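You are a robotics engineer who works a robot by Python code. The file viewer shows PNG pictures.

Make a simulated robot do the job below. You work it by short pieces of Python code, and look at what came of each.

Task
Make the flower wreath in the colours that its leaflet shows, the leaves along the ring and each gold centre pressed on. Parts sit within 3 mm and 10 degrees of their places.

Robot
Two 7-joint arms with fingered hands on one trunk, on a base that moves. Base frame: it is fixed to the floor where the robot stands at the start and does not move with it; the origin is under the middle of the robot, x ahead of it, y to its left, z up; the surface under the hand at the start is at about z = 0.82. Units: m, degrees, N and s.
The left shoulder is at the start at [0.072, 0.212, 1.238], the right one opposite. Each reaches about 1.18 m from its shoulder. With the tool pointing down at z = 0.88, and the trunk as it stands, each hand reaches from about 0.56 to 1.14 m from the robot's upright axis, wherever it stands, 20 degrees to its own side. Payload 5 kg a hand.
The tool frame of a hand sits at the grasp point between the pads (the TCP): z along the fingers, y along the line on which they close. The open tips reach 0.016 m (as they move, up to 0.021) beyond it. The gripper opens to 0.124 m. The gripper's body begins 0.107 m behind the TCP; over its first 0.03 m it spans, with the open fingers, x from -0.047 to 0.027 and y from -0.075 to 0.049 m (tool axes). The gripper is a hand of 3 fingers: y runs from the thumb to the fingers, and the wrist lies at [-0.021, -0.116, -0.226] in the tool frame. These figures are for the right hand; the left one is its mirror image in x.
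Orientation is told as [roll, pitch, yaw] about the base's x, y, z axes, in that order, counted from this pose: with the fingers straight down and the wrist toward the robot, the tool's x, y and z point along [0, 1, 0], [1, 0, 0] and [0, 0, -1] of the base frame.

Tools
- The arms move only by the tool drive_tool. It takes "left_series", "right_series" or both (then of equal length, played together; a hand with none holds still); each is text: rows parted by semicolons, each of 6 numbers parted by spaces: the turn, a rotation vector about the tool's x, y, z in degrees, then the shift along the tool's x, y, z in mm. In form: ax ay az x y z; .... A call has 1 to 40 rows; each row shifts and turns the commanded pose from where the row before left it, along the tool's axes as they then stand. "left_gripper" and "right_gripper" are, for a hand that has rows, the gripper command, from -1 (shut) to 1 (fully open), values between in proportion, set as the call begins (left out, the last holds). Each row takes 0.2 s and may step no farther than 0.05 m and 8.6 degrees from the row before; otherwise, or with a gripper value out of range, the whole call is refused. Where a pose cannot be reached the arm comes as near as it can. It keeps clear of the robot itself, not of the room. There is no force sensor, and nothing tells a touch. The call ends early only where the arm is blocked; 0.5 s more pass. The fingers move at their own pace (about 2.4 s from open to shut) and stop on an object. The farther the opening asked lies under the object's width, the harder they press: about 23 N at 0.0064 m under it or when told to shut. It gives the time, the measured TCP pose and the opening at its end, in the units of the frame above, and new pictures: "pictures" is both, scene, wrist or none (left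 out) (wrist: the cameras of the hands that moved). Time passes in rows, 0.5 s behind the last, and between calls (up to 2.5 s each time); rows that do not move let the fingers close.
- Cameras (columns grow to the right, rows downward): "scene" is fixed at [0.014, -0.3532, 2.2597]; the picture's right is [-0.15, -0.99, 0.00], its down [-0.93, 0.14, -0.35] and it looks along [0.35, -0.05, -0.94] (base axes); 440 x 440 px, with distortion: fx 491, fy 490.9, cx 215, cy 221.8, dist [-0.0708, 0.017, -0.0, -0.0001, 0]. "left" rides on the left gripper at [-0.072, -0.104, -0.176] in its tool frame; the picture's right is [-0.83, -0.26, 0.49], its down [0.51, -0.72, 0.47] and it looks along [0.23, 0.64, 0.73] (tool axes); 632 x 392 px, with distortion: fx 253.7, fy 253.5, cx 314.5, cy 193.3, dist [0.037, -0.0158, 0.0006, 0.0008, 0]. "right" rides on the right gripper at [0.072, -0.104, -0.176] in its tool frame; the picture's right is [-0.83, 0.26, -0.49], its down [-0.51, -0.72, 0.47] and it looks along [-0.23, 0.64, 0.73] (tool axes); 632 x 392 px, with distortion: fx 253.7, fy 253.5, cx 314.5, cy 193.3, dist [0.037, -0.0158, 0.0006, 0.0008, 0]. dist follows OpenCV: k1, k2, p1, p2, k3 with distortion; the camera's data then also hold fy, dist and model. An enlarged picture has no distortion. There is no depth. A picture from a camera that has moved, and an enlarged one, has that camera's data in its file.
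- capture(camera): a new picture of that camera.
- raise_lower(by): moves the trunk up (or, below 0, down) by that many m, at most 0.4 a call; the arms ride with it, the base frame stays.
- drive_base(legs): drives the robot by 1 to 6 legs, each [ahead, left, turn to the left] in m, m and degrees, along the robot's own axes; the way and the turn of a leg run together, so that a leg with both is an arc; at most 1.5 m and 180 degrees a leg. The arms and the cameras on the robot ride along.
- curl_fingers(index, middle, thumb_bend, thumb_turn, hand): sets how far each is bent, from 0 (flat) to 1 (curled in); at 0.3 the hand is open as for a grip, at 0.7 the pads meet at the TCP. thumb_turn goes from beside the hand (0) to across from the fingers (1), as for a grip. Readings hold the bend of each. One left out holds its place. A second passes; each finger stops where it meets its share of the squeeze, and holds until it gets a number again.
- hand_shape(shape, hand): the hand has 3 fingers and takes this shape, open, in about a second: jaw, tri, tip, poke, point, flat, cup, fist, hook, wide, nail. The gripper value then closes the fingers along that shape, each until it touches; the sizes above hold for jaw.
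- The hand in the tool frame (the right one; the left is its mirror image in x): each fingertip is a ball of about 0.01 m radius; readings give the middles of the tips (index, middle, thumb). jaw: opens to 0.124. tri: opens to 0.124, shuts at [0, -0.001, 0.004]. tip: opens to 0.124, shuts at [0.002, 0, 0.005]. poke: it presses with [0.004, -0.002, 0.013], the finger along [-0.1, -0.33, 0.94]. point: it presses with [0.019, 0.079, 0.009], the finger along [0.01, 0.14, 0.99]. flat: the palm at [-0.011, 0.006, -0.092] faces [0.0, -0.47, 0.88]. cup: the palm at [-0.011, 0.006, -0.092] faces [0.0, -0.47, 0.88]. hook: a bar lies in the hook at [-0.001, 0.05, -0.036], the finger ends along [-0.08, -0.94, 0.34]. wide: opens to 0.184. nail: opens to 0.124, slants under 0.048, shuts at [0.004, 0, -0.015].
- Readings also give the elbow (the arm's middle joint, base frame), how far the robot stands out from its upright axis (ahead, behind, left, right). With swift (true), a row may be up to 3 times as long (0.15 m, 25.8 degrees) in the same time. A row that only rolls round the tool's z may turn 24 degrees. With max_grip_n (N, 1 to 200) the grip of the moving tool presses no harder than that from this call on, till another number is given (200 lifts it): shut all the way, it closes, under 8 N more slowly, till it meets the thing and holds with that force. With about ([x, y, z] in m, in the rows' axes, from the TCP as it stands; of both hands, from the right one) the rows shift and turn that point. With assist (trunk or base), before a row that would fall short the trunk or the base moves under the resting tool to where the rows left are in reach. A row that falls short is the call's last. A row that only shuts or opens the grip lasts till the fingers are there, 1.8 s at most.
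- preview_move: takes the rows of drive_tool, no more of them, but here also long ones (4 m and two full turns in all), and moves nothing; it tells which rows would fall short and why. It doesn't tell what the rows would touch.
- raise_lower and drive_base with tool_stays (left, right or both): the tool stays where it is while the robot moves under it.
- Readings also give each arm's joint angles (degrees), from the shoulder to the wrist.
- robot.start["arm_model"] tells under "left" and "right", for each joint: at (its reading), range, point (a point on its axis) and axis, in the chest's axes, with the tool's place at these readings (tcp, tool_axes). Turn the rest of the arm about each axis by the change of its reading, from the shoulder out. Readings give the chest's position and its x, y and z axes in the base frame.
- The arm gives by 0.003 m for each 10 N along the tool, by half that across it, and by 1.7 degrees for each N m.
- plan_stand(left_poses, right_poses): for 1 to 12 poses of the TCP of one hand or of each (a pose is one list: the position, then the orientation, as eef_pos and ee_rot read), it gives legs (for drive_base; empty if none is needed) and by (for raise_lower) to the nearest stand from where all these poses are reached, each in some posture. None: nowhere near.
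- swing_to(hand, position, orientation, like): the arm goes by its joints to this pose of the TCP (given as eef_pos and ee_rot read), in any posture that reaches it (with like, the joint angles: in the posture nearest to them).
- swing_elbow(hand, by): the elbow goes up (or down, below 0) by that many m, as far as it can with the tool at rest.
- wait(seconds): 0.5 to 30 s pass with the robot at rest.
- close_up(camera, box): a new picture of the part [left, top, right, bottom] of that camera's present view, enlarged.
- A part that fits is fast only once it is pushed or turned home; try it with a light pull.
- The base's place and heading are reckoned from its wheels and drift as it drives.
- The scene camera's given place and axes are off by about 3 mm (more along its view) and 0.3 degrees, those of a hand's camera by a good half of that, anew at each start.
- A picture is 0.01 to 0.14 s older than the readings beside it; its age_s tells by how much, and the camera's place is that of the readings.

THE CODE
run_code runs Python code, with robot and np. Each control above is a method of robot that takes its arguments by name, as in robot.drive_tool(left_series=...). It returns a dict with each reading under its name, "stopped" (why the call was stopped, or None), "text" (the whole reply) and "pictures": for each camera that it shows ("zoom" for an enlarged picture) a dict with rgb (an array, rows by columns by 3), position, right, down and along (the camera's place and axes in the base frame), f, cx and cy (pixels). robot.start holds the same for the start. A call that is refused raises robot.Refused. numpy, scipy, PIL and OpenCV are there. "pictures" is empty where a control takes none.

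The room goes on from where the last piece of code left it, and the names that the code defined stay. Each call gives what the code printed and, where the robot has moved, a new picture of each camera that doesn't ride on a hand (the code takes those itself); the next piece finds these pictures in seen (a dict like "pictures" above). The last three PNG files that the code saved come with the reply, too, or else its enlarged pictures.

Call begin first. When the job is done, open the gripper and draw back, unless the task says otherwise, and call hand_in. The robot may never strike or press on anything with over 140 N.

Request:
begin()

```text
The code runs in /workdir/runs/start0.
clock: 0.0
left_eef_pos: [0.785, 0.1152, 1.0737]
left_ee_rot: [0.0, 0.0, 0.0]
left_opening: 0.1235
left_shape: jaw
left_bend: [0.3, 0.3, 0.3, 0.97]
left_fingertips: [[-0.009, 0.0706, 0.0047], [0.0155, 0.071, 0.0047], [0.0006, -0.0719, 0.0022]]
left_joint angles: [77.1, 15.1, -22.5, 107.2, 20.2, -112.4, 27.7]
left_elbow: [0.4515, 0.3204, 0.9626]
right_eef_pos: [0.5445, -0.4861, 1.0539]
right_ee_rot: [0.0, 0.0, 0.0]
right_opening: 0.1236
right_shape: jaw
right_bend: [0.3, 0.3, 0.3, 0.97]
right_fingertips: [[0.0096, 0.0711, 0.0042], [-0.0161, 0.0714, 0.0049], [0.0009, -0.0722, 0.0023]]
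right_joint angles: [22.1, 144.3, -29.3, 128.5, 62.9, -3.1, 72.2]
right_elbow: [0.1388, -0.5018, 1.6137]
trunk travel left (down, up): [-0.432, 0.131]
robot x, y, heading: [0.0018, 0.0026, -0.1]
stands out: [0.881, 0.26, 0.404, 0.612]
chest position: [0.0545, 0.0007, 1.2468]
chest axes: [[0.8888, 0.0, -0.4583], [0.0, 1.0, 0.0], [0.4583, 0.0, 0.8888]]
at 0 s; pictures: scene
```

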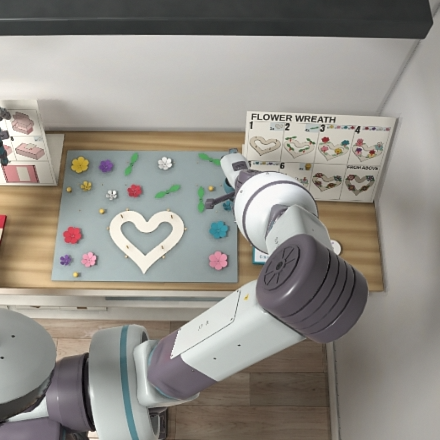

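```python
print(robot.start.keys())
print(robot.start['text'])
r=robot.close_up(camera='scene', box=[240,100,400,210])
print(r['text'])
print({k:(v if k!='rgb' else v.shape) for k,v in r['pictures']['zoom'].items()})
r=robot.close_up(camera='scene', box=[45,140,245,290])
```

```text
dict_keys(['stopped', 'text', 'clock', 'left_eef_pos', 'left_ee_rot', 'left_opening', 'left_shape', 'left_bend', 'left_fingertips', 'left_joint angles', 'left_elbow', 'right_eef_pos', 'right_ee_rot', 'right_opening', 'right_shape', 'right_bend', 'right_fingertips', 'right_joint angles', 'right_elbow', 'trunk travel left (down, up)', 'robot x, y, heading', 'stands out', 'chest position', 'chest axes', 'pictures', 'arm_model'])
clock: 0.0
left_eef_pos: [0.785, 0.1152, 1.0737]
left_ee_rot: [0.0, 0.0, 0.0]
left_opening: 0.1235
left_shape: jaw
left_bend: [0.3, 0.3, 0.3, 0.97]
left_fingertips: [[-0.009, 0.0706, 0.0047], [0.0155, 0.071, 0.0047], [0.0006, -0.0719, 0.0022]]
left_joint angles: [77.1, 15.1, -22.5, 107.2, 20.2, -112.4, 27.7]
left_elbow: [0.4515, 0.3204, 0.9626]
right_eef_pos: [0.5445, -0.4861, 1.0539]
right_ee_rot: [0.0, 0.0, 0.0]
right_opening: 0.1236
right_shape: jaw
right_bend: [0.3, 0.3, 0.3, 0.97]
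right_fingertips: [[0.0096, 0.0711, 0.0042], [-0.0161, 0.0714, 0.0049], [0.0009, -0.0722, 0.0023]]
right_joint angles: [22.1, 144.3, -29.3, 128.5, 62.9, -3.1, 72.2]
right_elbow: [0.1388, -0.5018, 1.6137]
trunk travel left (down, up): [-0.432, 0.131]
robot x, y, heading: [0.0018, 0.0026, -0.1]
stands out: [0.881, 0.26, 0.404, 0.612]
chest position: [0.0545, 0.0007, 1.2468]
chest axes: [[0.8888, 0.0, -0.4583], [0.0, 1.0, 0.0], [0.4583, 0.0, 0.8888]]
2.70 times; it has an f, cx and cy of its own
{'position': array([ 0.014 , -0.3532,  2.2597]), 'right': array([-0.1528, -0.9883,  0.    ]), 'down': array([-0.9255,  0.1431, -0.3507]), 'along': array([ 0.3466, -0.0536, -0.9365]), 'f': 1327.9, 'cx': -67.7, 'cy': 402.9, 'age_s': 0.029, 'rgb': (440, 440, 3)}
at 0 s; pictures: 002_zoom.png, 003_zoom.png
```

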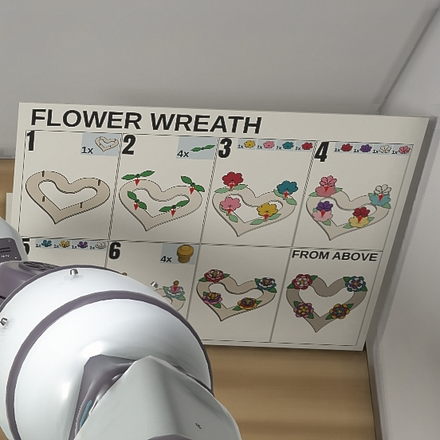

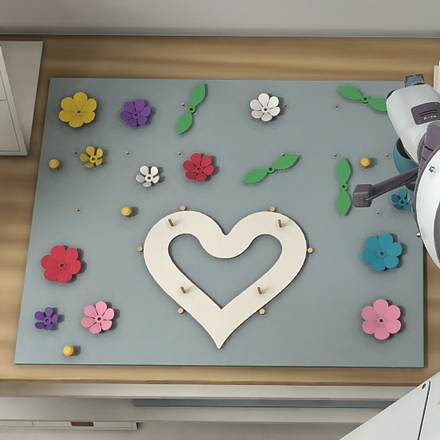

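```python
import numpy as np, cv2
from PIL import Image
from scipy.spatial.transform import Rotation as Rot
R0=np.array([[0,1,0],[1,0,0],[0,0,-1.]]).T
def Rof(rpy): return Rot.from_euler('xyz',rpy,degrees=True).as_matrix()@R0
def rpyof(R): return Rot.from_matrix(R@R0.T).as_euler('xyz',degrees=True)
def save(p,name,scale=1):
    im=Image.fromarray(np.asarray(p['rgb'] if isinstance(p,dict) else p).astype(np.uint8))
    if scale!=1: im=im.resize((int(im.width*scale),int(im.height*scale)),Image.LANCZOS)
    im.save(name)
l=robot.capture(camera='left'); r=robot.capture(camera='right')
print(l['text'])
print({k:v for k,v in r['pictures']['right'].items() if k!='rgb'})
save(l['pictures']['left'],'l.png',1.5); save(r['pictures']['right'],'r.png',1.5)
print(robot.start['arm_model'])
```

```text
taken
{'position': array([ 0.4419, -0.415 ,  1.2292]), 'right': array([ 0.2616, -0.8292,  0.494 ]), 'down': array([-0.7214, -0.5079, -0.4706]), 'along': array([ 0.6411, -0.2333, -0.7311]), 'f': 253.7, 'cx': 314.5, 'cy': 193.3, 'fy': 253.5, 'dist': array([ 0.037 , -0.0158,  0.0006,  0.0008,  0.    ]), 'model': 'radial', 'age_s': 0.037}
{'left': {'at': [77.07, 15.06, -22.51, 107.15, 20.17, -112.41, 27.72], 'range': [[-66.0, 170.0], [-23.0, 147.0], [-147.0, 147.0], [2.0, 144.0], [-164.0, 164.0], [-115.0, 115.0], [-172.0, 172.0]], 'point': [[0.02, 0.1279, 0.0], [0.02, 0.2117, 0.0], [0.1551, 0.249, -0.031], [0.4812, 0.3227, -0.0718], [0.5184, 0.267, 0.0576], [0.5222, 0.1379, 0.3288], [0.5717, 0.1379, 0.3048]], 'axis': [[0.0, -1.0, 0.0], [0.2237, 0.0, 0.9747], [-0.9412, -0.2598, 0.216], [0.1483, -0.8921, -0.4268], [-0.0125, 0.4298, -0.9028], [-0.2018, -0.8854, -0.4188], [-0.9006, -0.0003, 0.4346]], 'slides': [False, False, False, False, False, False, False], 'tcp': [0.7284, 0.1166, 0.1813], 'tool_axes':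 [[-0.0004, 1.0, -0.0002], [0.8891, 0.0005, 0.4577], [0.4577, 0.0, -0.8891]]}, 'right': {'at': [22.11, 144.26, -29.33, 128.45, 62.94, -3.12, 72.2], 'range': [[-66.0, 170.0], [-23.0, 147.0], [-147.0, 147.0], [2.0, 144.0], [-164.0, 164.0], [-115.0, 115.0], [-172.0, 172.0]], 'point': [[0.02, -0.128, 0.0], [0.02, -0.2117, 0.0], [-0.0239, -0.2956, 0.1079], [-0.0933, -0.5055, 0.362], [0.0467, -0.5234, 0.3255], [0.319, -0.5079, 0.1999], [0.3686, -0.5078, 0.176]], 'axis': [[0.0, -1.0, 0.0], [-0.9265, 0.0, -0.3764], [-0.3055, -0.5841, 0.752], [0.2621, 0.7076, 0.6562], [0.9069, 0.0519, -0.4182], [0.4131, -0.3056, 0.8579], [0.901, 0.0, -0.4339]], 'slides': [False, False, False, False, False, False, False], 'tcp': [0.5253, -0.4865, 0.0525], 'tool_axes': [[0.0, 1.0, 0.0], [0.8887, 0.0, 0.4585], [0.4585, 0.0, -0.8887]]}}
at 0 s; pictures: l.png, r.png
```

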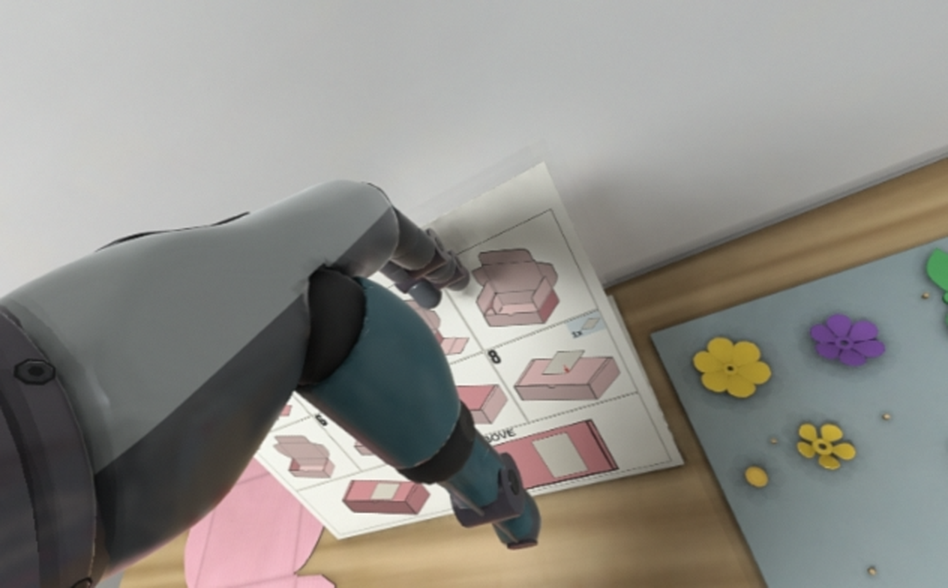

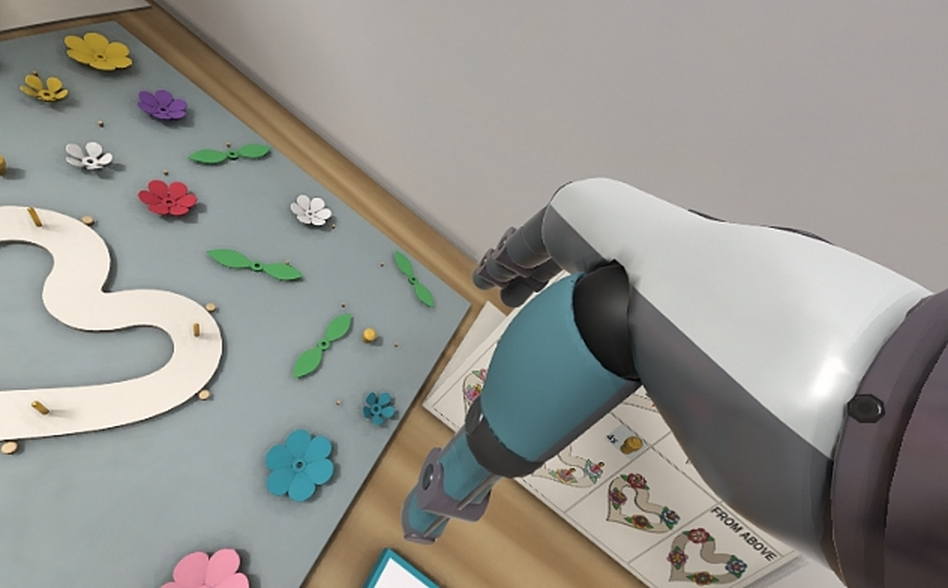

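```python
def ray(p,u,v):
    fx=p['f']; fy=p.get('fy',fx)
    if 'dist' in p and p['dist'] is not None:
        K=np.array([[fx,0,p['cx']],[0,fy,p['cy']],[0,0,1.]])
        x,y=cv2.undistortPoints(np.array([[[u,v]]],float),K,np.array(p['dist'],float))[0,0]
    else: x,y=(u-p['cx'])/fx,(v-p['cy'])/fy
    d=x*np.array(p['right'])+y*np.array(p['down'])+np.array(p['along'])
    return np.array(p['position']),d/np.linalg.norm(d)
def p2w(p,u,v,z):
    o,d=ray(p,u,v); return o+d*(z-o[2])/d[2]
def w2p(p,X):
    X=np.atleast_2d(np.array(X,float))-np.array(p['position'])
    c=np.stack([X@np.array(p['right']),X@np.array(p['down']),X@np.array(p['along'])],1)
    fx=p['f']; fy=p.get('fy',fx)
    K=np.array([[fx,0,p['cx']],[0,fy,p['cy']],[0,0,1.]])
    d=np.array(p['dist'],float) if 'dist' in p else np.zeros(5)
    return cv2.projectPoints(c,np.zeros(3),np.zeros(3),K,d)[0][:,0,:].squeeze()
def tri(obs):
    A=np.zeros((3,3));b=np.zeros(3)
    for p,u,v in obs:
        o,d=ray(p,u,v);M=np.eye(3)-np.outer(d,d);A+=M;b+=M@o
    X=np.linalg.solve(A,b)
    return X,[np.round(w2p(p,X)-[u,v],1) for p,u,v in obs]
np.set_printoptions(precision=4,suppress=True,linewidth=150)
S=robot.start['pictures']['scene']
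for n,(u,v) in dict(matTL=(67,151),matTR=(240,152),matBL=(52,280),matBR=(237,281),heart=(147,235),leafBL=(247,200),leafBR=(374,202),book=(255,255),tabR=(383,290),wall=(150,132)).items():
    print(n,p2w(S,u,v,0.82))
```

```text
matTL [0.8717 0.0139 0.82  ]
matTR [ 0.7782 -0.5552  0.82  ]
matBL [0.4364 0.08   0.82  ]
matBR [ 0.3494 -0.4718  0.82  ]
heart [ 0.5358 -0.2203  0.82  ]
leafBL [ 0.6046 -0.5477  0.82  ]
leafBR [ 0.536  -0.9494  0.82  ]
book [ 0.4211 -0.5399  0.82  ]
tabR [ 0.2535 -0.9009  0.82  ]
wall [ 0.9002 -0.2683  0.82  ]
at 0 s; pictures: none, as the robot has not moved
```

```python
ST={'last':robot.start}
def upd(r):
    if 'right_eef_pos' in r: ST['last']=r
    if r.get('stopped'): print('STOPPED:',r['stopped'])
    return r
def pose(h):
    r=ST['last']; return np.array(r[h+'_eef_pos'],float),Rof(r[h+'_ee_rot'])
def mkrows(p0,Ra,p1,Rb,step=0.04,astep=8.0,n=None):
    rv=Rot.from_matrix(Ra.T@Rb).as_rotvec()
    if n is None: n=int(max(1,np.ceil(np.linalg.norm(p1-p0)/step-1e-9),np.ceil(np.degrees(np.linalg.norm(rv))/astep-1e-9)))
    rows=[];R=Ra.copy()
    for i in range(n):
        d=R.T@(p1-p0)/n*1000
        rows.append(np.r_[np.degrees(rv)/n,d]); R=R@Rot.from_rotvec(rv/n).as_matrix()
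    return rows
def fmt(rows): return '; '.join(' '.join('%.4f'%x for x in r) for r in rows)
def preview(h,p1,Rb):
    p0,Ra=pose(h)
    return robot.preview_move(**{h+'_series':fmt(mkrows(p0,Ra,np.array(p1,float),Rb))})
def go(h,p1,Rb=None,step=0.04,astep=8.0,grip=None,quiet=False,**kw):
    p0,Ra=pose(h); p1=np.array(p1,float)
    if Rb is None: Rb=Ra
    rows=mkrows(p0,Ra,p1,Rb,step,astep)
    for i in range(0,len(rows),40):
        a={h+'_series':fmt(rows[i:i+40])}
        if grip is not None: a[h+'_gripper']=grip
        r=upd(robot.drive_tool(**a,**kw))
        if r.get('stopped'): break
    p,R=pose(h)
    if not quiet: print(h,'at',p,np.round(rpyof(R),1),'err mm',np.round((p-p1)*1000,1),'ang %.1f'%np.degrees(np.linalg.norm(Rot.from_matrix(R.T@Rb).as_rotvec())),'open',r[h+'_opening'],'t',r['clock'])
    return r
print(preview('right',[0.36,-0.76,1.05],Rof([0,0,-10]))['text'])
```

```text
every row is in reach
right fingertips at the last pose, as now bent (base frame): [[0.432, -0.764, 1.046], [0.429, -0.789, 1.045], [0.29, -0.748, 1.048]]
at 0 s; pictures: scene
```

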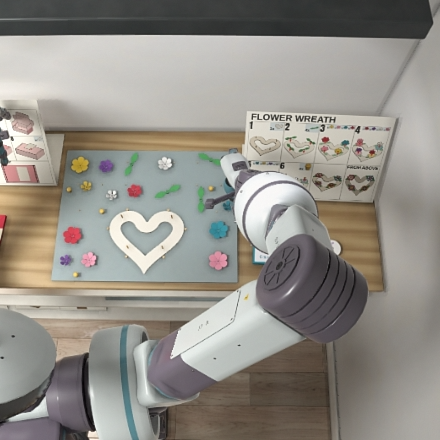

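```python
r=go('right',[0.42,-0.68,1.02],Rof([0,-15,-35]))
print(r['text'])
c=robot.capture(camera='right')['pictures']['right']; save(c,'r.png',1.5)
```

```text
right at [ 0.4201 -0.6801  1.0199] [  0.3 -15.  -35.1] err mm [ 0.1 -0.1 -0.1] ang 0.3 open 0.1233 t 1.8
clock: 1.8
left_eef_pos: [0.7848, 0.1151, 1.0738]
left_ee_rot: [0.0, 0.0, 0.0]
left_opening: 0.1235
left_shape: jaw
left_bend: [0.3, 0.3, 0.3, 0.97]
left_fingertips: [[-0.009, 0.0706, 0.0047], [0.0155, 0.071, 0.0047], [0.0006, -0.0719, 0.0022]]
left_joint angles: [77.0, 15.1, -22.5, 107.2, 20.2, -112.4, 27.7]
left_elbow: [0.4515, 0.3204, 0.9626]
right_eef_pos: [0.4201, -0.6801, 1.0199]
right_ee_rot: [0.3, -15.0, -35.1]
right_opening: 0.1233
right_shape: jaw
right_bend: [0.3, 0.3, 0.3, 0.97]
right_fingertips: [[0.0096, 0.0711, 0.0042], [-0.0161, 0.0714, 0.0049], [0.0009, -0.0722, 0.0023]]
right_joint angles: [70.6, 128.6, -71.7, 132.6, 28.1, -33.6, 94.8]
right_elbow: [-0.1071, -0.6076, 1.4466]
right joints allow a turn about the tool's z of: [110.0, -360.0]
trunk travel left (down, up): [-0.432, 0.131]
robot x, y, heading: [0.0018, 0.0026, -0.1]
stands out: [0.88, 0.26, 0.404, 0.752]
chest position: [0.0542, 0.0006, 1.247]
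chest axes: [[0.889, 0.0001, -0.4578], [-0.0001, 1.0, 0.0001], [0.4578, 0.0, 0.889]]
at 2 s; pictures: scene, r.png
```

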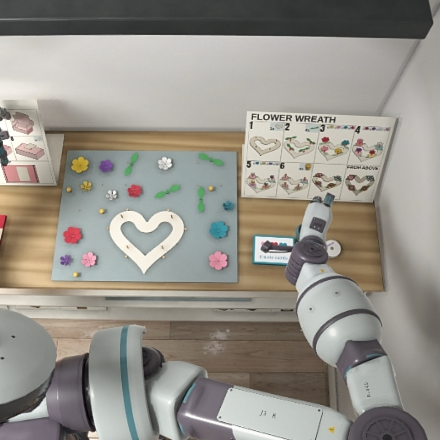

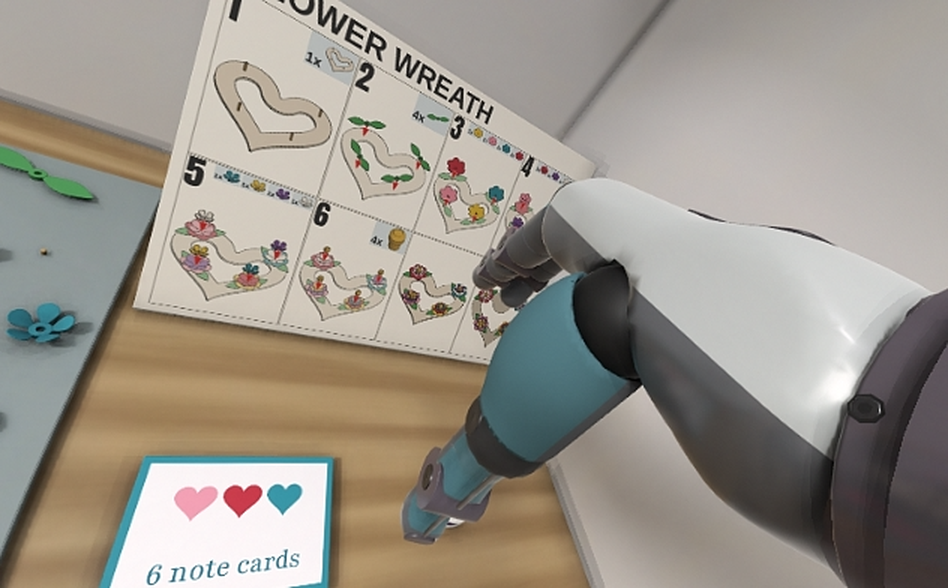

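```python
def zoom(cam,box): return robot.close_up(camera=cam,box=[int(round(b)) for b in box])['pictures']['zoom']
z1=zoom('scene',[314,120,394,200]); save(z1,'a.png',2)
z2=zoom('right',[200,60,370,170]); save(z2,'b.png',2)
z3=zoom('right',[100,100,330,240]); save(z3,'c.png',2)
print(z2['rgb'].shape,z2['f'])
```

```text
(389, 632, 3) 905.8
at 2 s; pictures: a.png, b.png, c.png
```

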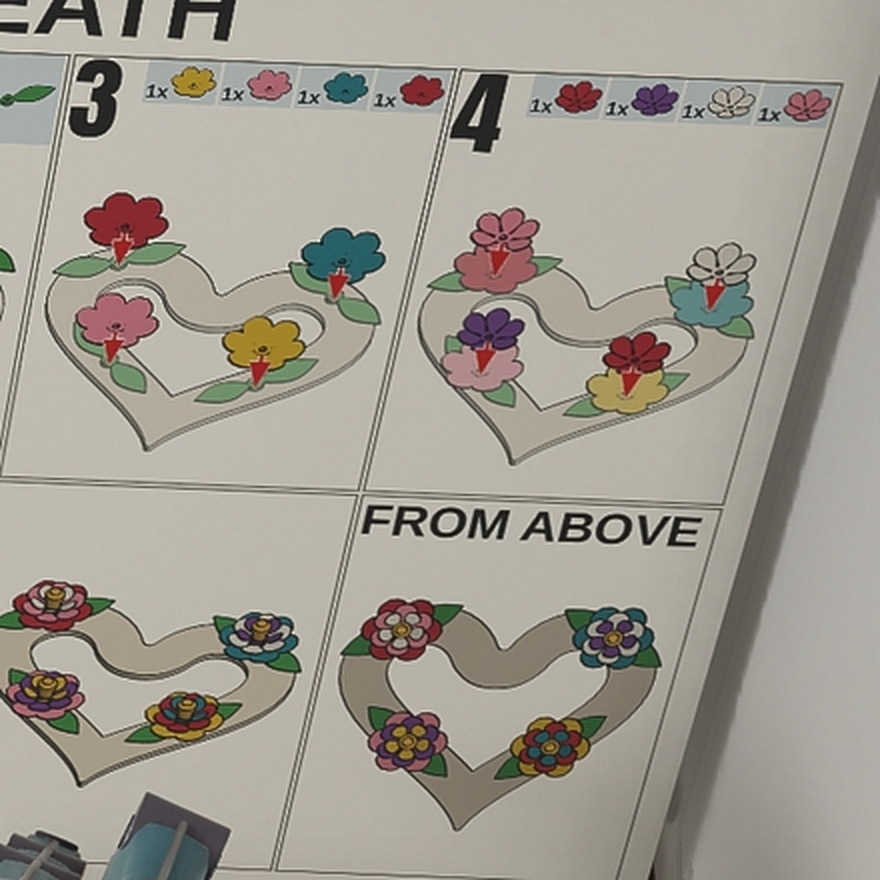

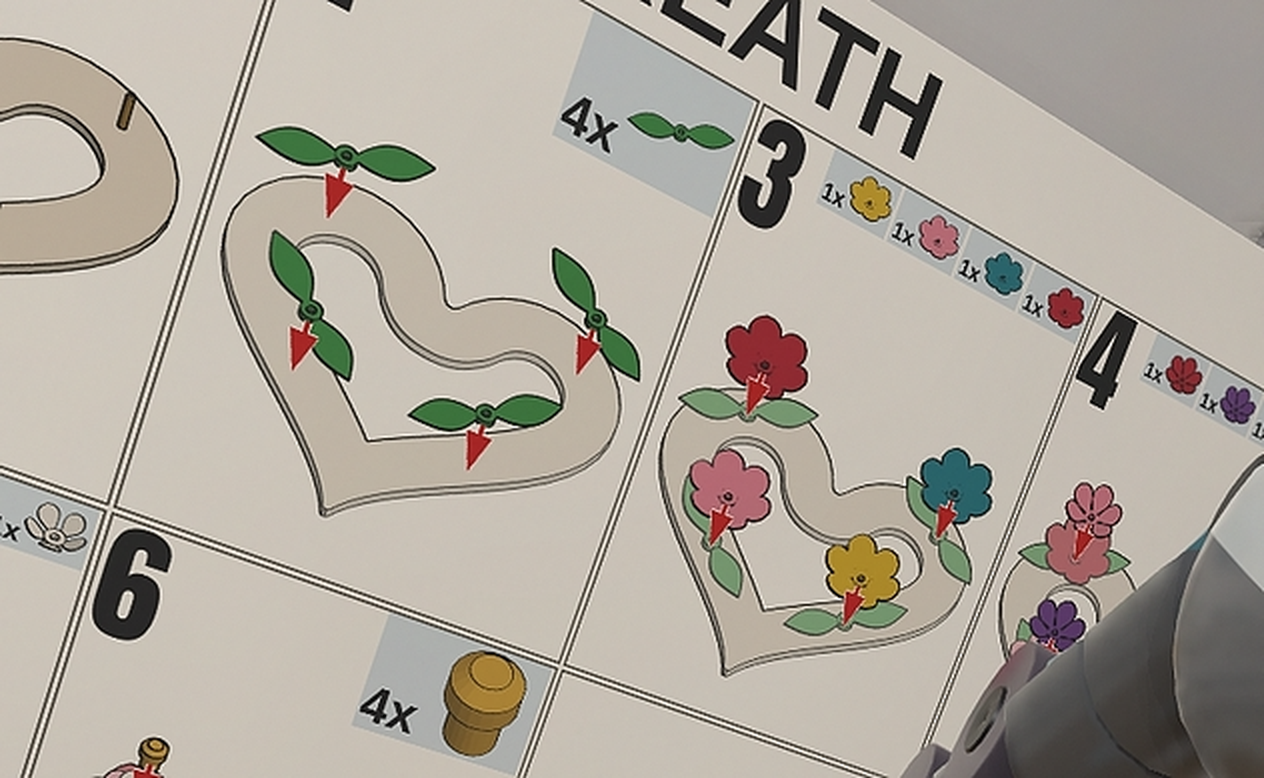

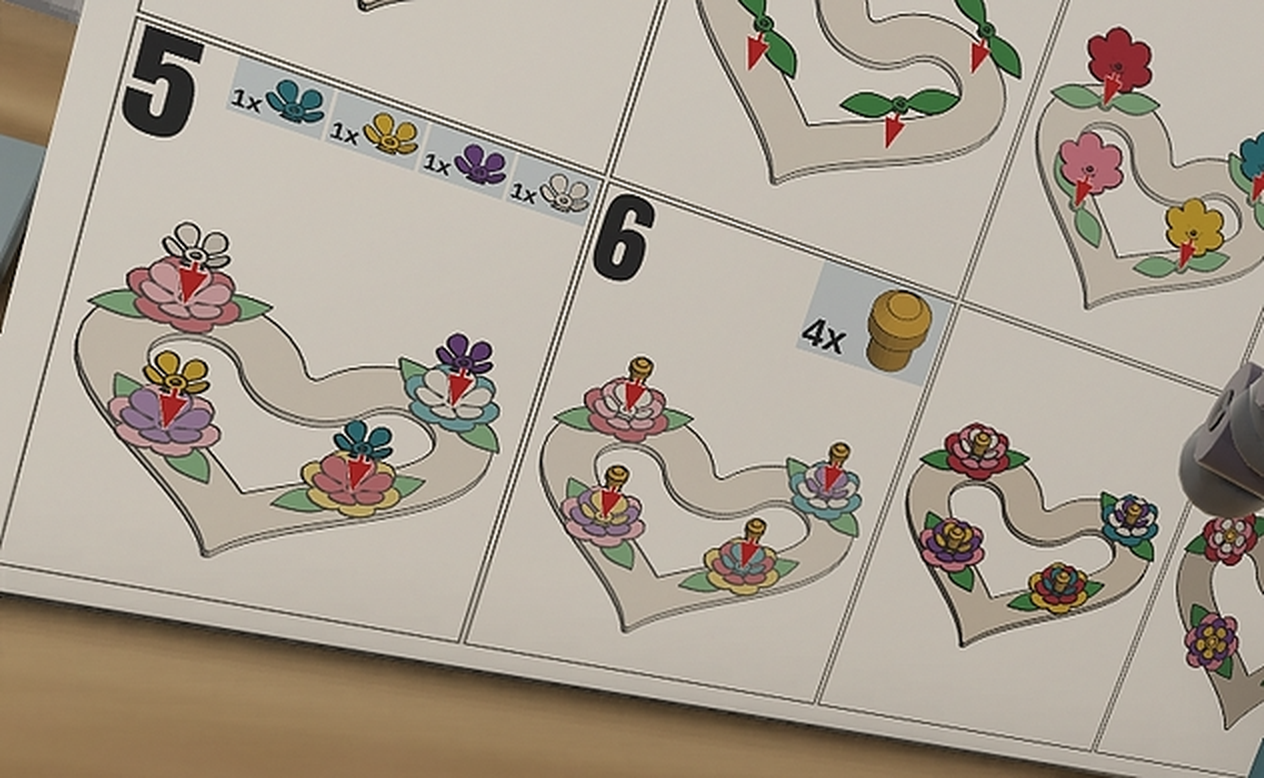

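```python
r=go('right',[0.40,-0.76,1.0],Rof([0,-10,-55]))
print(r['right_elbow'],r['stands out'])
c=robot.capture(camera='right')['pictures']['right']; save(c,'r.png',1.5)
```

```text
right at [ 0.4006 -0.7599  1.0013] [  0.  -10.  -55.1] err mm [0.6 0.1 1.3] ang 0.1 open 0.1233 t 2.9
[-0.0755, -0.6202, 1.4506] [0.88, 0.26, 0.404, 0.848]
at 3 s; pictures: scene, r.png
```

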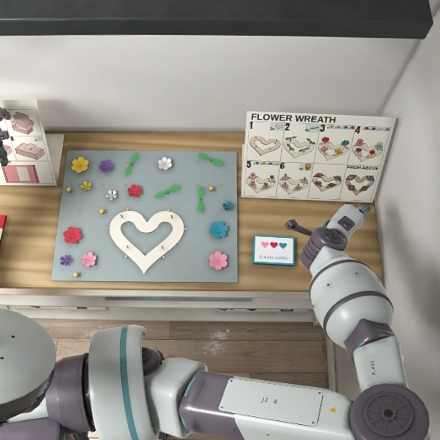

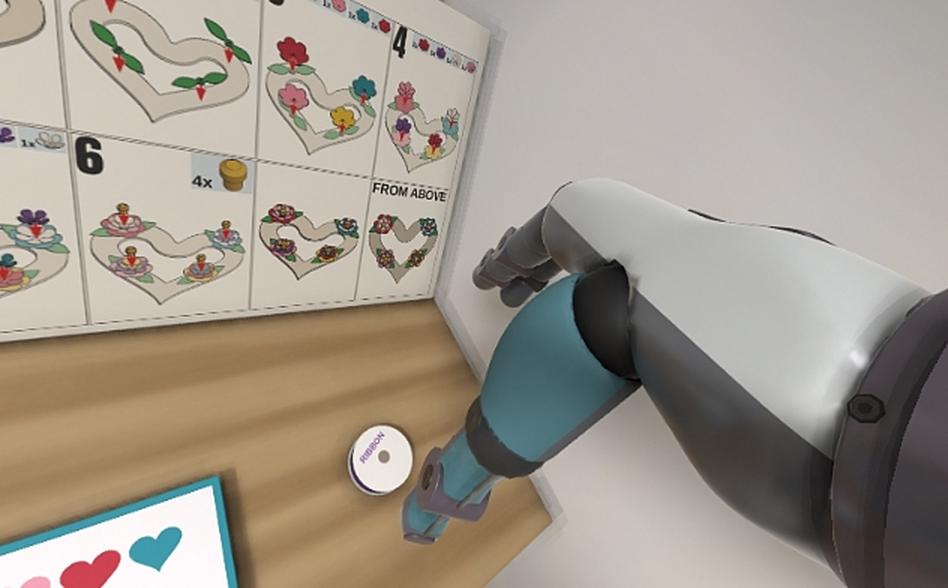

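```python
zA=zoom('right',[195,115,315,205]); save(zA,'a.png',2)
zB=zoom('scene',[322,140,394,212]); save(zB,'b.png',2.5)
zC=zoom('scene',[100,190,196,286]); save(zC,'c.png',2.5)
```

```text
at 3 s; pictures: a.png, b.png, c.png
```

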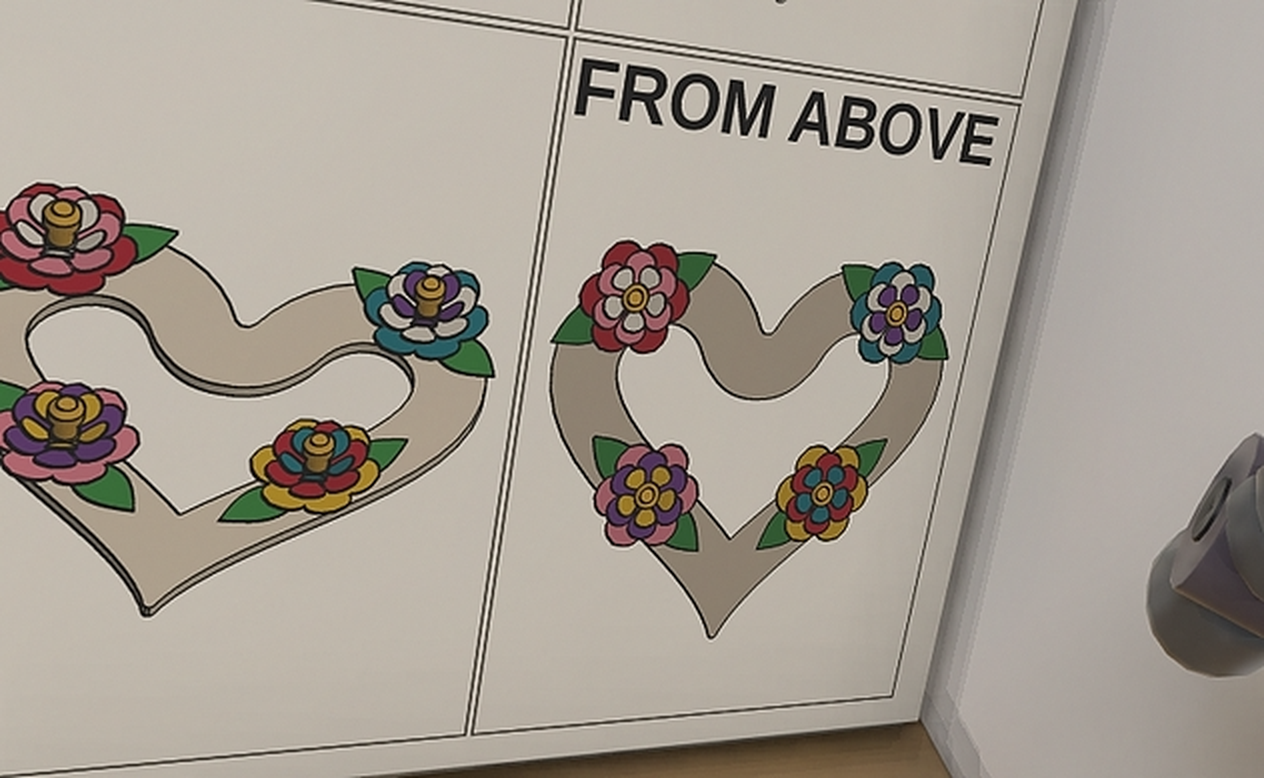

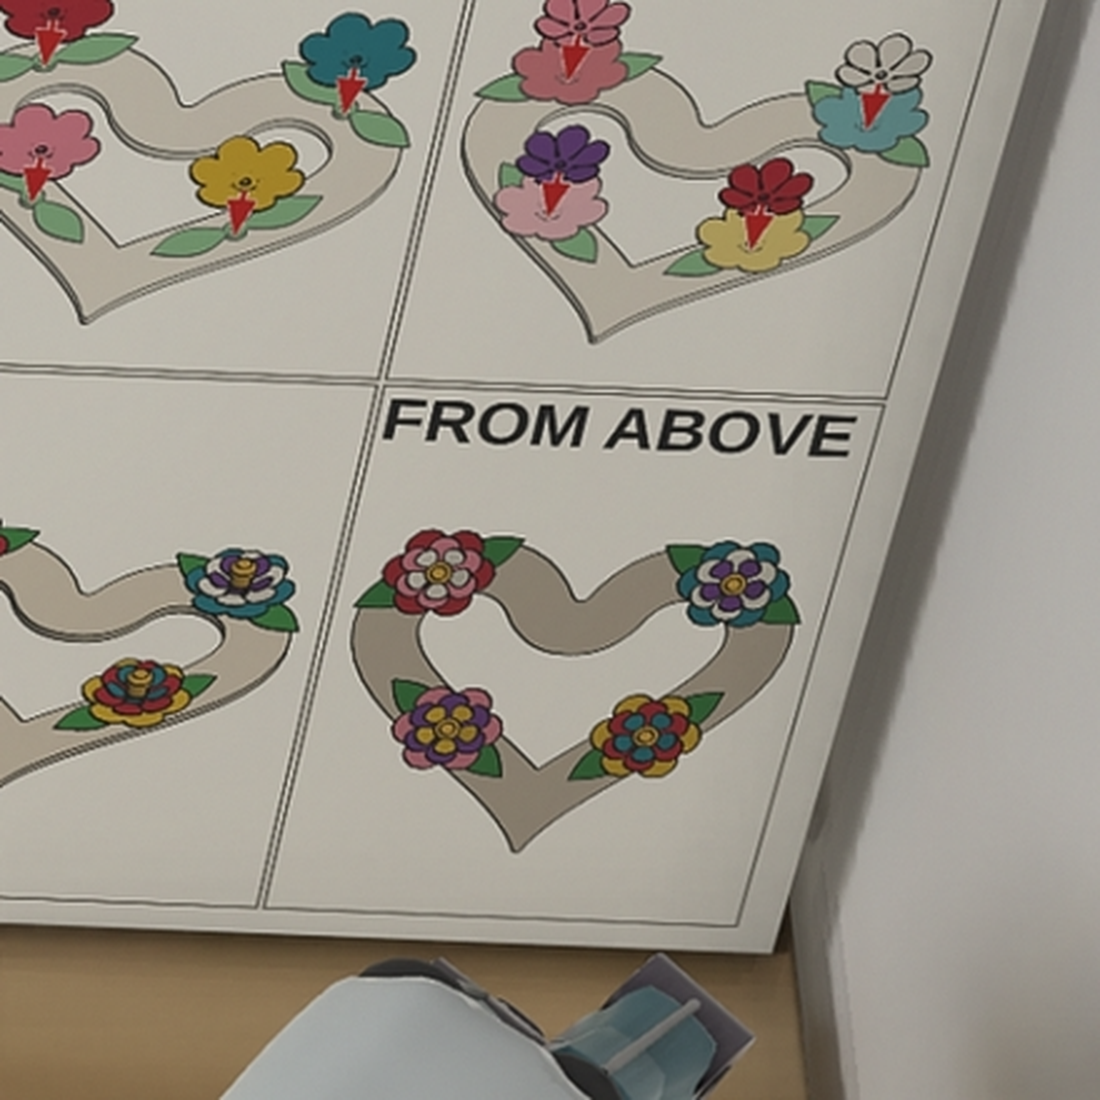

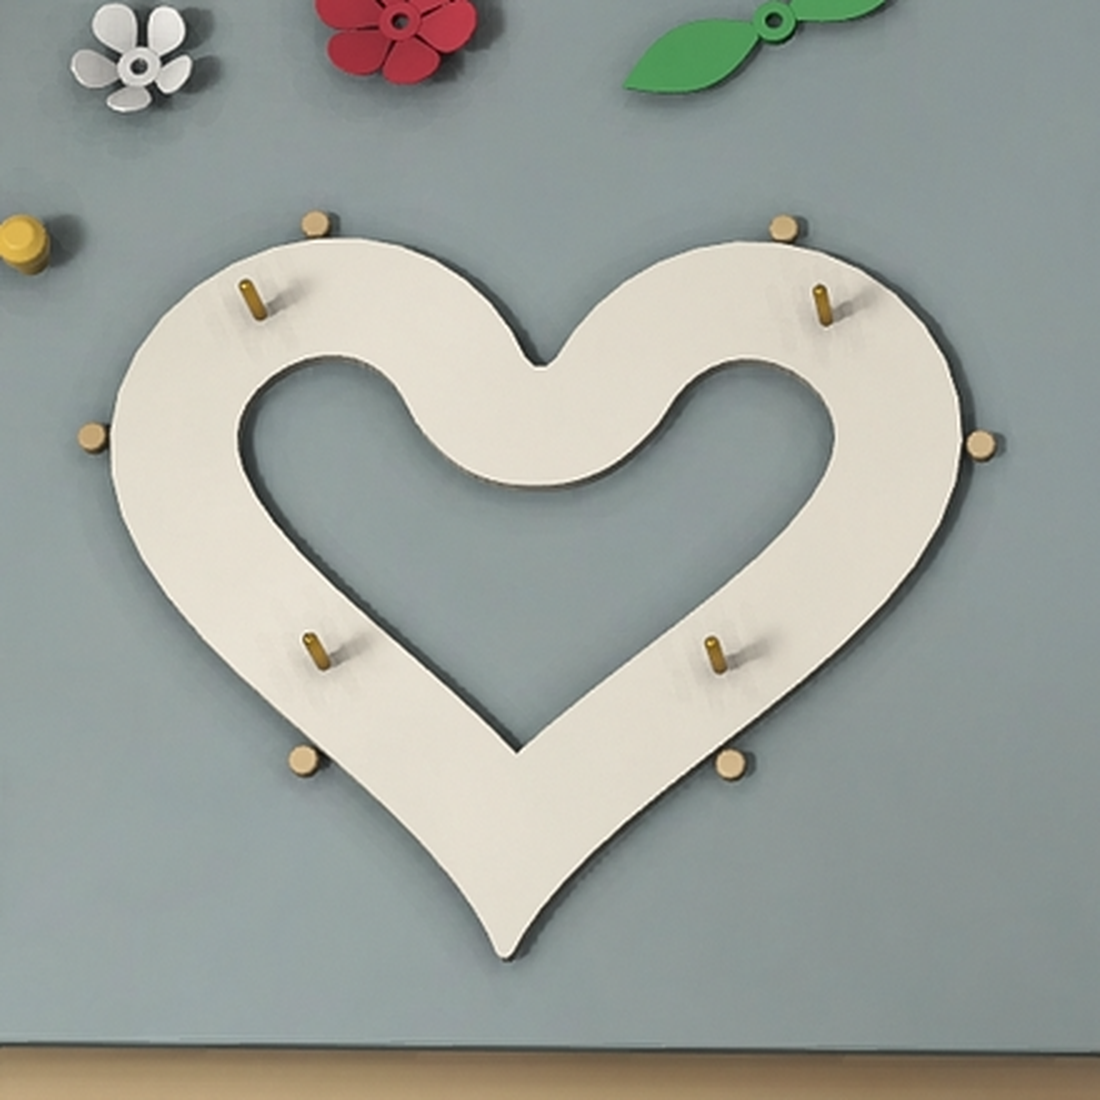

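```python
S0=seen['scene']
zM1=zoom('scene',[55,140,150,235]); zM2=zoom('scene',[145,140,240,235]); zM3=zoom('scene',[45,200,140,295]); zM4=zoom('scene',[150,195,245,290])
r=go('right',[0.46,-0.60,1.03],Rof([0,0,-20]))
r=go('right',[0.60,-0.44,0.96],Rof([0,0,0]))
print(r['right_joint angles'],r['right_elbow'])
c=robot.capture(camera='right')['pictures']['right']; save(c,'r.png',2)
```

```text
right at [ 0.4599 -0.6013  1.0263] [ -0.3   0.2 -20.1] err mm [-0.1 -1.3 -3.7] ang 0.4 open 0.1233 t 4.6
right at [ 0.5983 -0.44    0.9612] [-0.1 -0.3  0.1] err mm [-1.7  0.   1.2] ang 0.3 open 0.1234 t 6.9
[17.7, 102.9, -5.4, 126.0, 60.3, -43.3, 54.1] [0.1259, -0.6797, 1.3335]
at 7 s; pictures: scene, r.png
```

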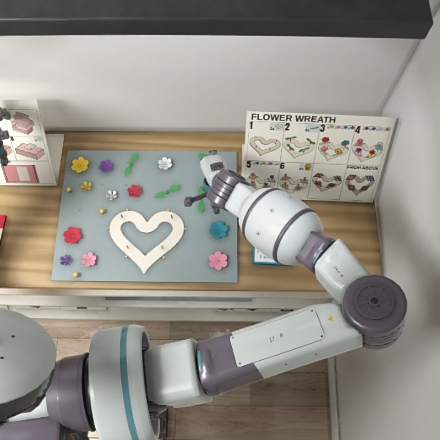

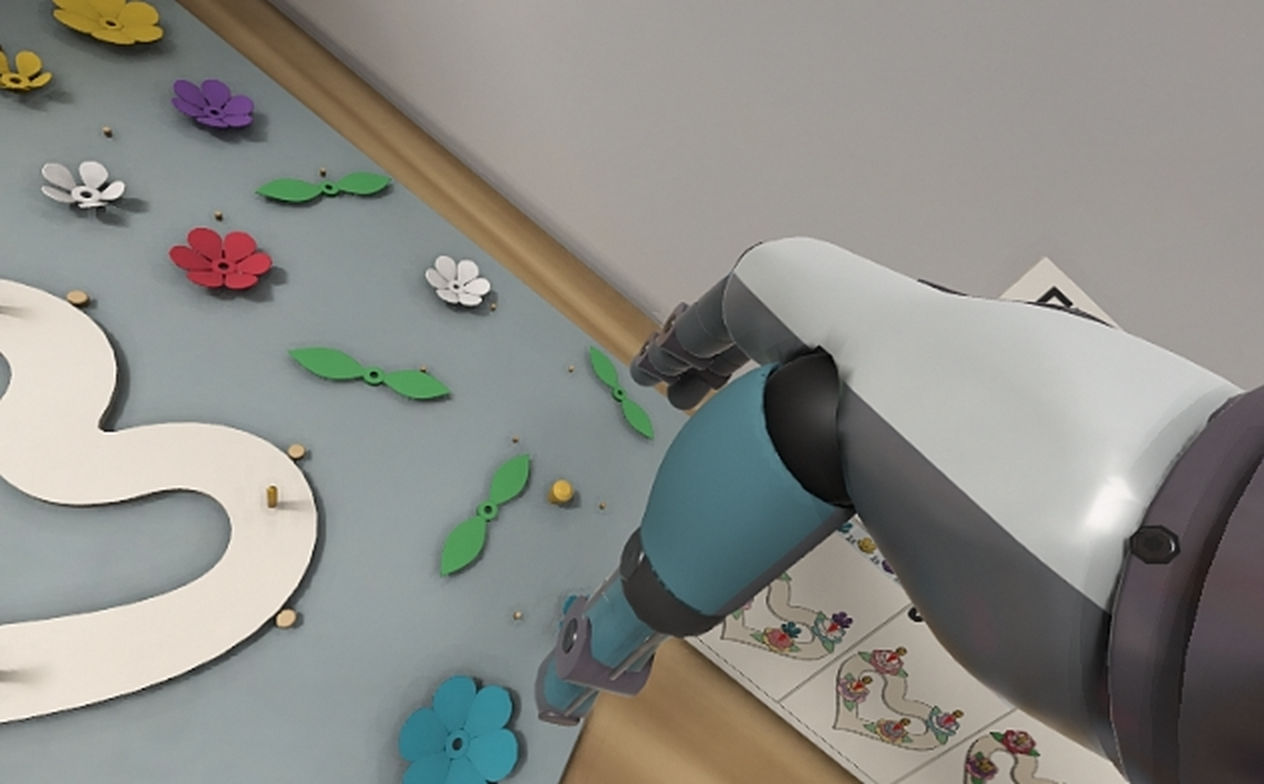

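```python
z=zoom('right',[205,215,315,295]); save(z,'a.png',2)
z=zoom('right',[15,70,145,155]); save(z,'b.png',2)
z=zoom('right',[125,160,235,265]); save(z,'c.png',2)
```

```text
at 7 s; pictures: a.png, b.png, c.png
```

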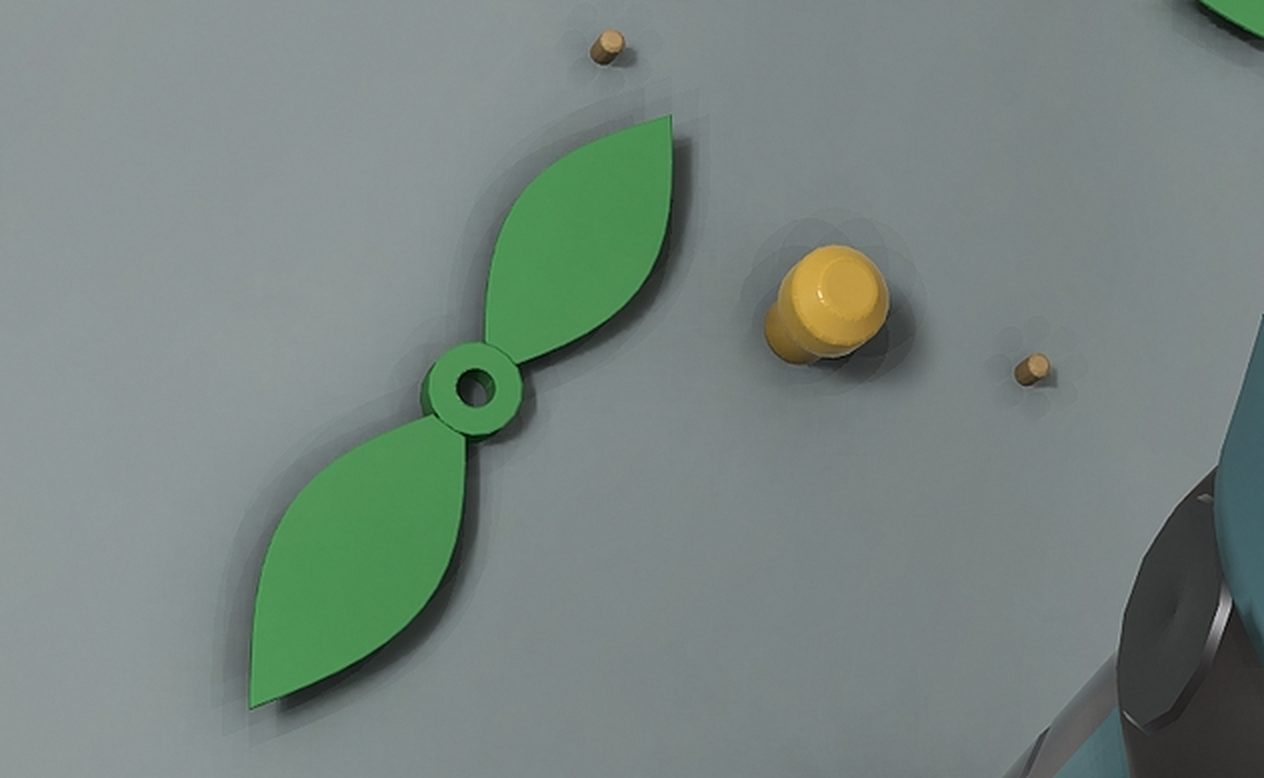

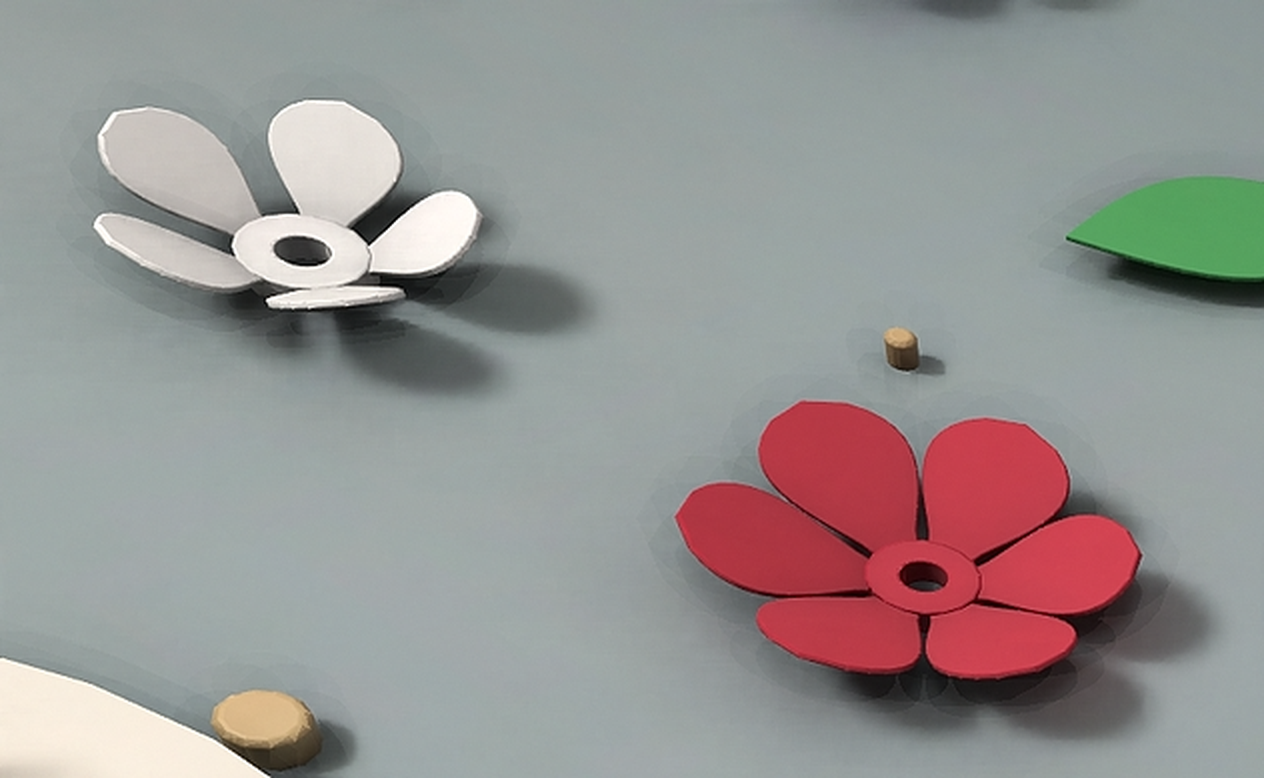

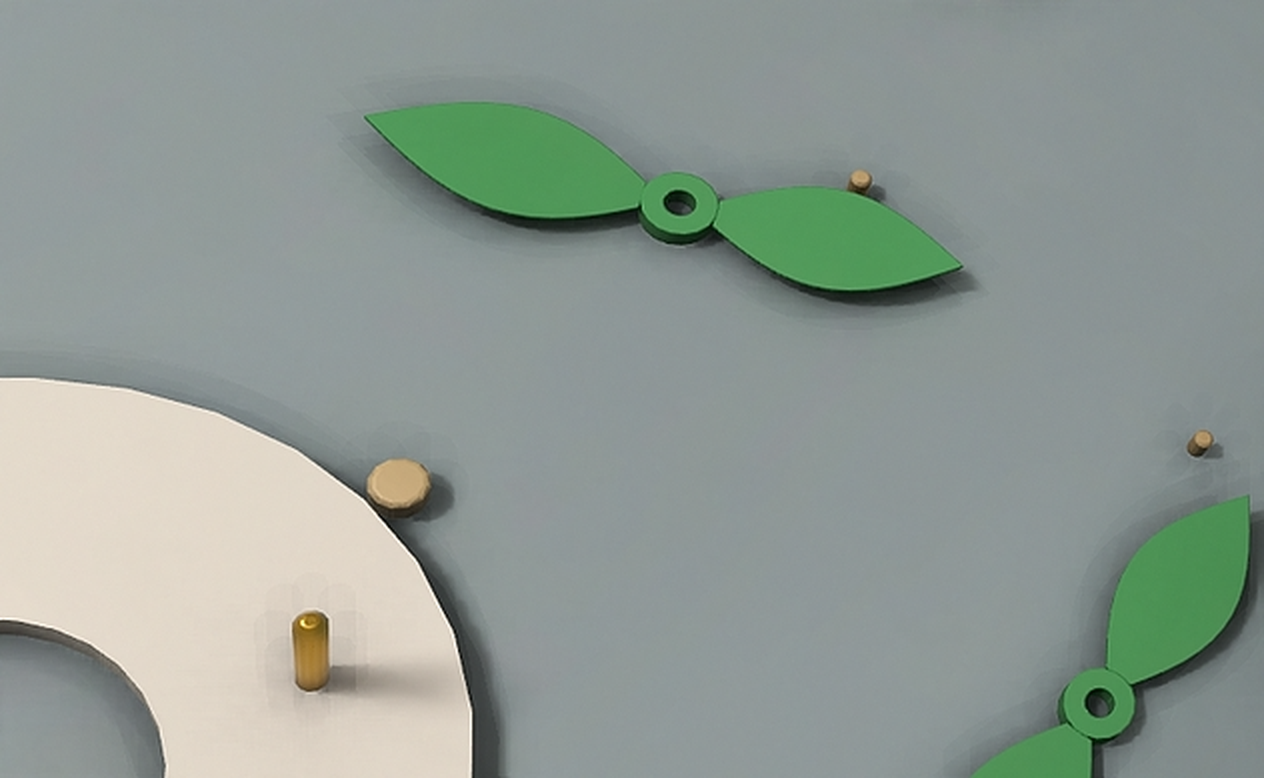

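```python
import time
AM=robot.start['arm_model']
def fk(h,q,full=False):
    m=AM[h]; T=np.eye(4); pts=[]
    for i in range(7):
        a=np.array(m['axis'][i]);a=a/np.linalg.norm(a);p=np.array(m['point'][i])
        pts.append(T[:3,:3]@p+T[:3,3])
        R=Rot.from_rotvec(a*np.radians(q[i]-m['at'][i])).as_matrix()
        A=np.eye(4);A[:3,:3]=R;A[:3,3]=p-R@p;T=T@A
    P=T[:3,:3]@np.array(m['tcp'])+T[:3,3]; R=T[:3,:3]@np.array(m['tool_axes']).T
    return (P,R,np.array(pts)) if full else (P,R)
def chest():
    r=ST['last']; return np.array(r['chest position']),np.array(r['chest axes']).T
cp,cR=chest()
P,R=fk('right',ST['last']['right_joint angles']); print(cp+cR@P,rpyof(cR@R),pose('right')[0])
parts0=dict(Lyel=(80,165),Mpur=(106,166),leaf1=(131,164),Mwhi=(165,163),leaf2=(209,159),Syel=(86,185),Swhi=(112,194),Mred=(135,190),leaf3=(168,191),leaf4=(201,199),Stea=(229,206),Ltea=(219,229),Lpin=(218,260),Lred=(73,235),Spur=(66,260),Mpin=(89,259),g1=(69,189),g2=(102,211),g3=(76,274),g4=(211,188))
for k,(u,v) in parts0.items(): 
    X=p2w(S0,u,v,0.825); print(k,X[:2],'%.2f'%np.hypot(*X[:2]))
for k,(u,v) in dict(TL=(260,315),TR=(824,320),BL=(321,665),BR=(717,668),tip=(505,957),notch=(541,366)).items(): print(k,p2w(zC,u/2.5,v/2.5,0.828))
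```

```text
[ 0.5983 -0.4396  0.9606] [-0.0334 -0.2363  0.0412] [ 0.5983 -0.44    0.9612]
Lyel [ 0.8095 -0.0278] 0.81
Mpur [ 0.7923 -0.1125] 0.80
leaf1 [ 0.7868 -0.1944] 0.81
Mwhi [ 0.7731 -0.305 ] 0.83
leaf2 [ 0.7655 -0.4495] 0.89
Syel [ 0.734  -0.0432] 0.74
Swhi [ 0.6892 -0.1242] 0.70
Mred [ 0.6917 -0.1986] 0.72
leaf3 [ 0.6719 -0.3028] 0.74
leaf4 [ 0.6282 -0.4032] 0.75
Stea [ 0.5909 -0.4872] 0.77
Ltea [ 0.5195 -0.4439] 0.68
Lpin [ 0.4213 -0.4254] 0.60
Lred [0.5691 0.0074] 0.57
Spur [0.4914 0.0331] 0.49
Mpin [ 0.484  -0.0372] 0.49
g1 [0.7284 0.0123] 0.73
g2 [ 0.6355 -0.0882] 0.64
g3 [0.4428 0.0051] 0.44
g4 [ 0.6612 -0.4403] 0.79
TL [ 0.6023 -0.151   0.828 ]
TR [ 0.5772 -0.3038  0.828 ]
BL [ 0.4995 -0.1584  0.828 ]
BR [ 0.4824 -0.2632  0.828 ]
tip [ 0.4119 -0.1989  0.828 ]
notch [ 0.5757 -0.2256  0.828 ]
at 7 s; pictures: none, as the robot has not moved
```

```python
def jac(h,q):
    m=AM[h]; Rc=np.eye(3); tc=np.zeros(3); ax=[];pt=[]
    for i in range(7):
        a=np.array(m['axis'][i]);a=a/np.linalg.norm(a);p=np.array(m['point'][i])
        ax.append(Rc@a);pt.append(Rc@p+tc)
        th=np.radians(q[i]-m['at'][i]);K=np.array([[0,-a[2],a[1]],[a[2],0,-a[0]],[-a[1],a[0],0]])
        R=np.eye(3)+np.sin(th)*K+(1-np.cos(th))*K@K
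        tc=Rc@(p-R@p)+tc;Rc=Rc@R
    P=Rc@np.array(m['tcp'])+tc;R=Rc@np.array(m['tool_axes']).T
    ax=np.array(ax);pt=np.array(pt)
    return P,R,np.vstack([np.cross(ax,P-pt).T,ax.T]),pt
def ik(h,P,R,q0,it=60,margin=4):
    rg=np.array(AM[h]['range']);lo=rg[:,0]+margin;hi=rg[:,1]-margin;mid=rg.mean(1);half=(rg[:,1]-rg[:,0])/2
    q=np.array(q0,float)
    for k in range(it):
        p,r,J,pt=jac(h,q)
        e=np.r_[P-p,0.3*Rot.from_matrix(R@r.T).as_rotvec()];J=J.copy();J[3:]*=0.3
        Ji=J.T@np.linalg.inv(J@J.T+1e-4*np.eye(6))
        g=-((q-mid)/half)**5*0.3*(k<it-10)
        dq=Ji@e+(np.eye(7)-Ji@J)@g
        dq*=min(1,0.3/np.abs(dq).max())
        q=np.clip(q+np.degrees(dq),lo,hi)
    return q,np.linalg.norm(e)<1e-3,pt[3]
q0=ST['last']['right_joint angles']
t=time.time()
for X in [(0.6,-0.3),(0.6,0),(0.75,-0.45),(0.75,-0.2),(0.75,0.0),(0.75,0.2),(0.9,-0.4),(0.9,-0.2),(0.9,0),(0.9,0.2),(1.0,-0.2),(1.0,0)]:
    ok=[]
    for sgn in(1,-1):
        q=q0
        for yaw in range(0,sgn*135,sgn*15):
            q,s,el=ik('right',cR.T@(np.array([*X,0.84])-cp),cR.T@Rof([0,0,yaw]),q,it=40)
            if s: ok.append(yaw)
    print(X,sorted(set(ok)))
print(time.time()-t)
```

```text
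(0.6, -0.3) [-90, -75, -60, -45, -30, -15, 0, 15, 30, 45, 60, 75, 90, 105, 120]
(0.6, 0) [90]
(0.75, -0.45) [-120, -105, -90, -75, -60, -45, -30, -15, 0, 15, 30, 45, 60, 75, 90, 105, 120]
(0.75, -0.2) [-30, -15, 0, 15, 30, 75, 90, 105]
(0.75, 0.0) []
(0.75, 0.2) []
(0.9, -0.4) [-45, -30, -15, 0, 15, 30]
(0.9, -0.2) [45]
(0.9, 0) []
(0.9, 0.2) []
(1.0, -0.2) []
(1.0, 0) []
4.01666522026062
at 7 s; pictures: none, as the robot has not moved
```

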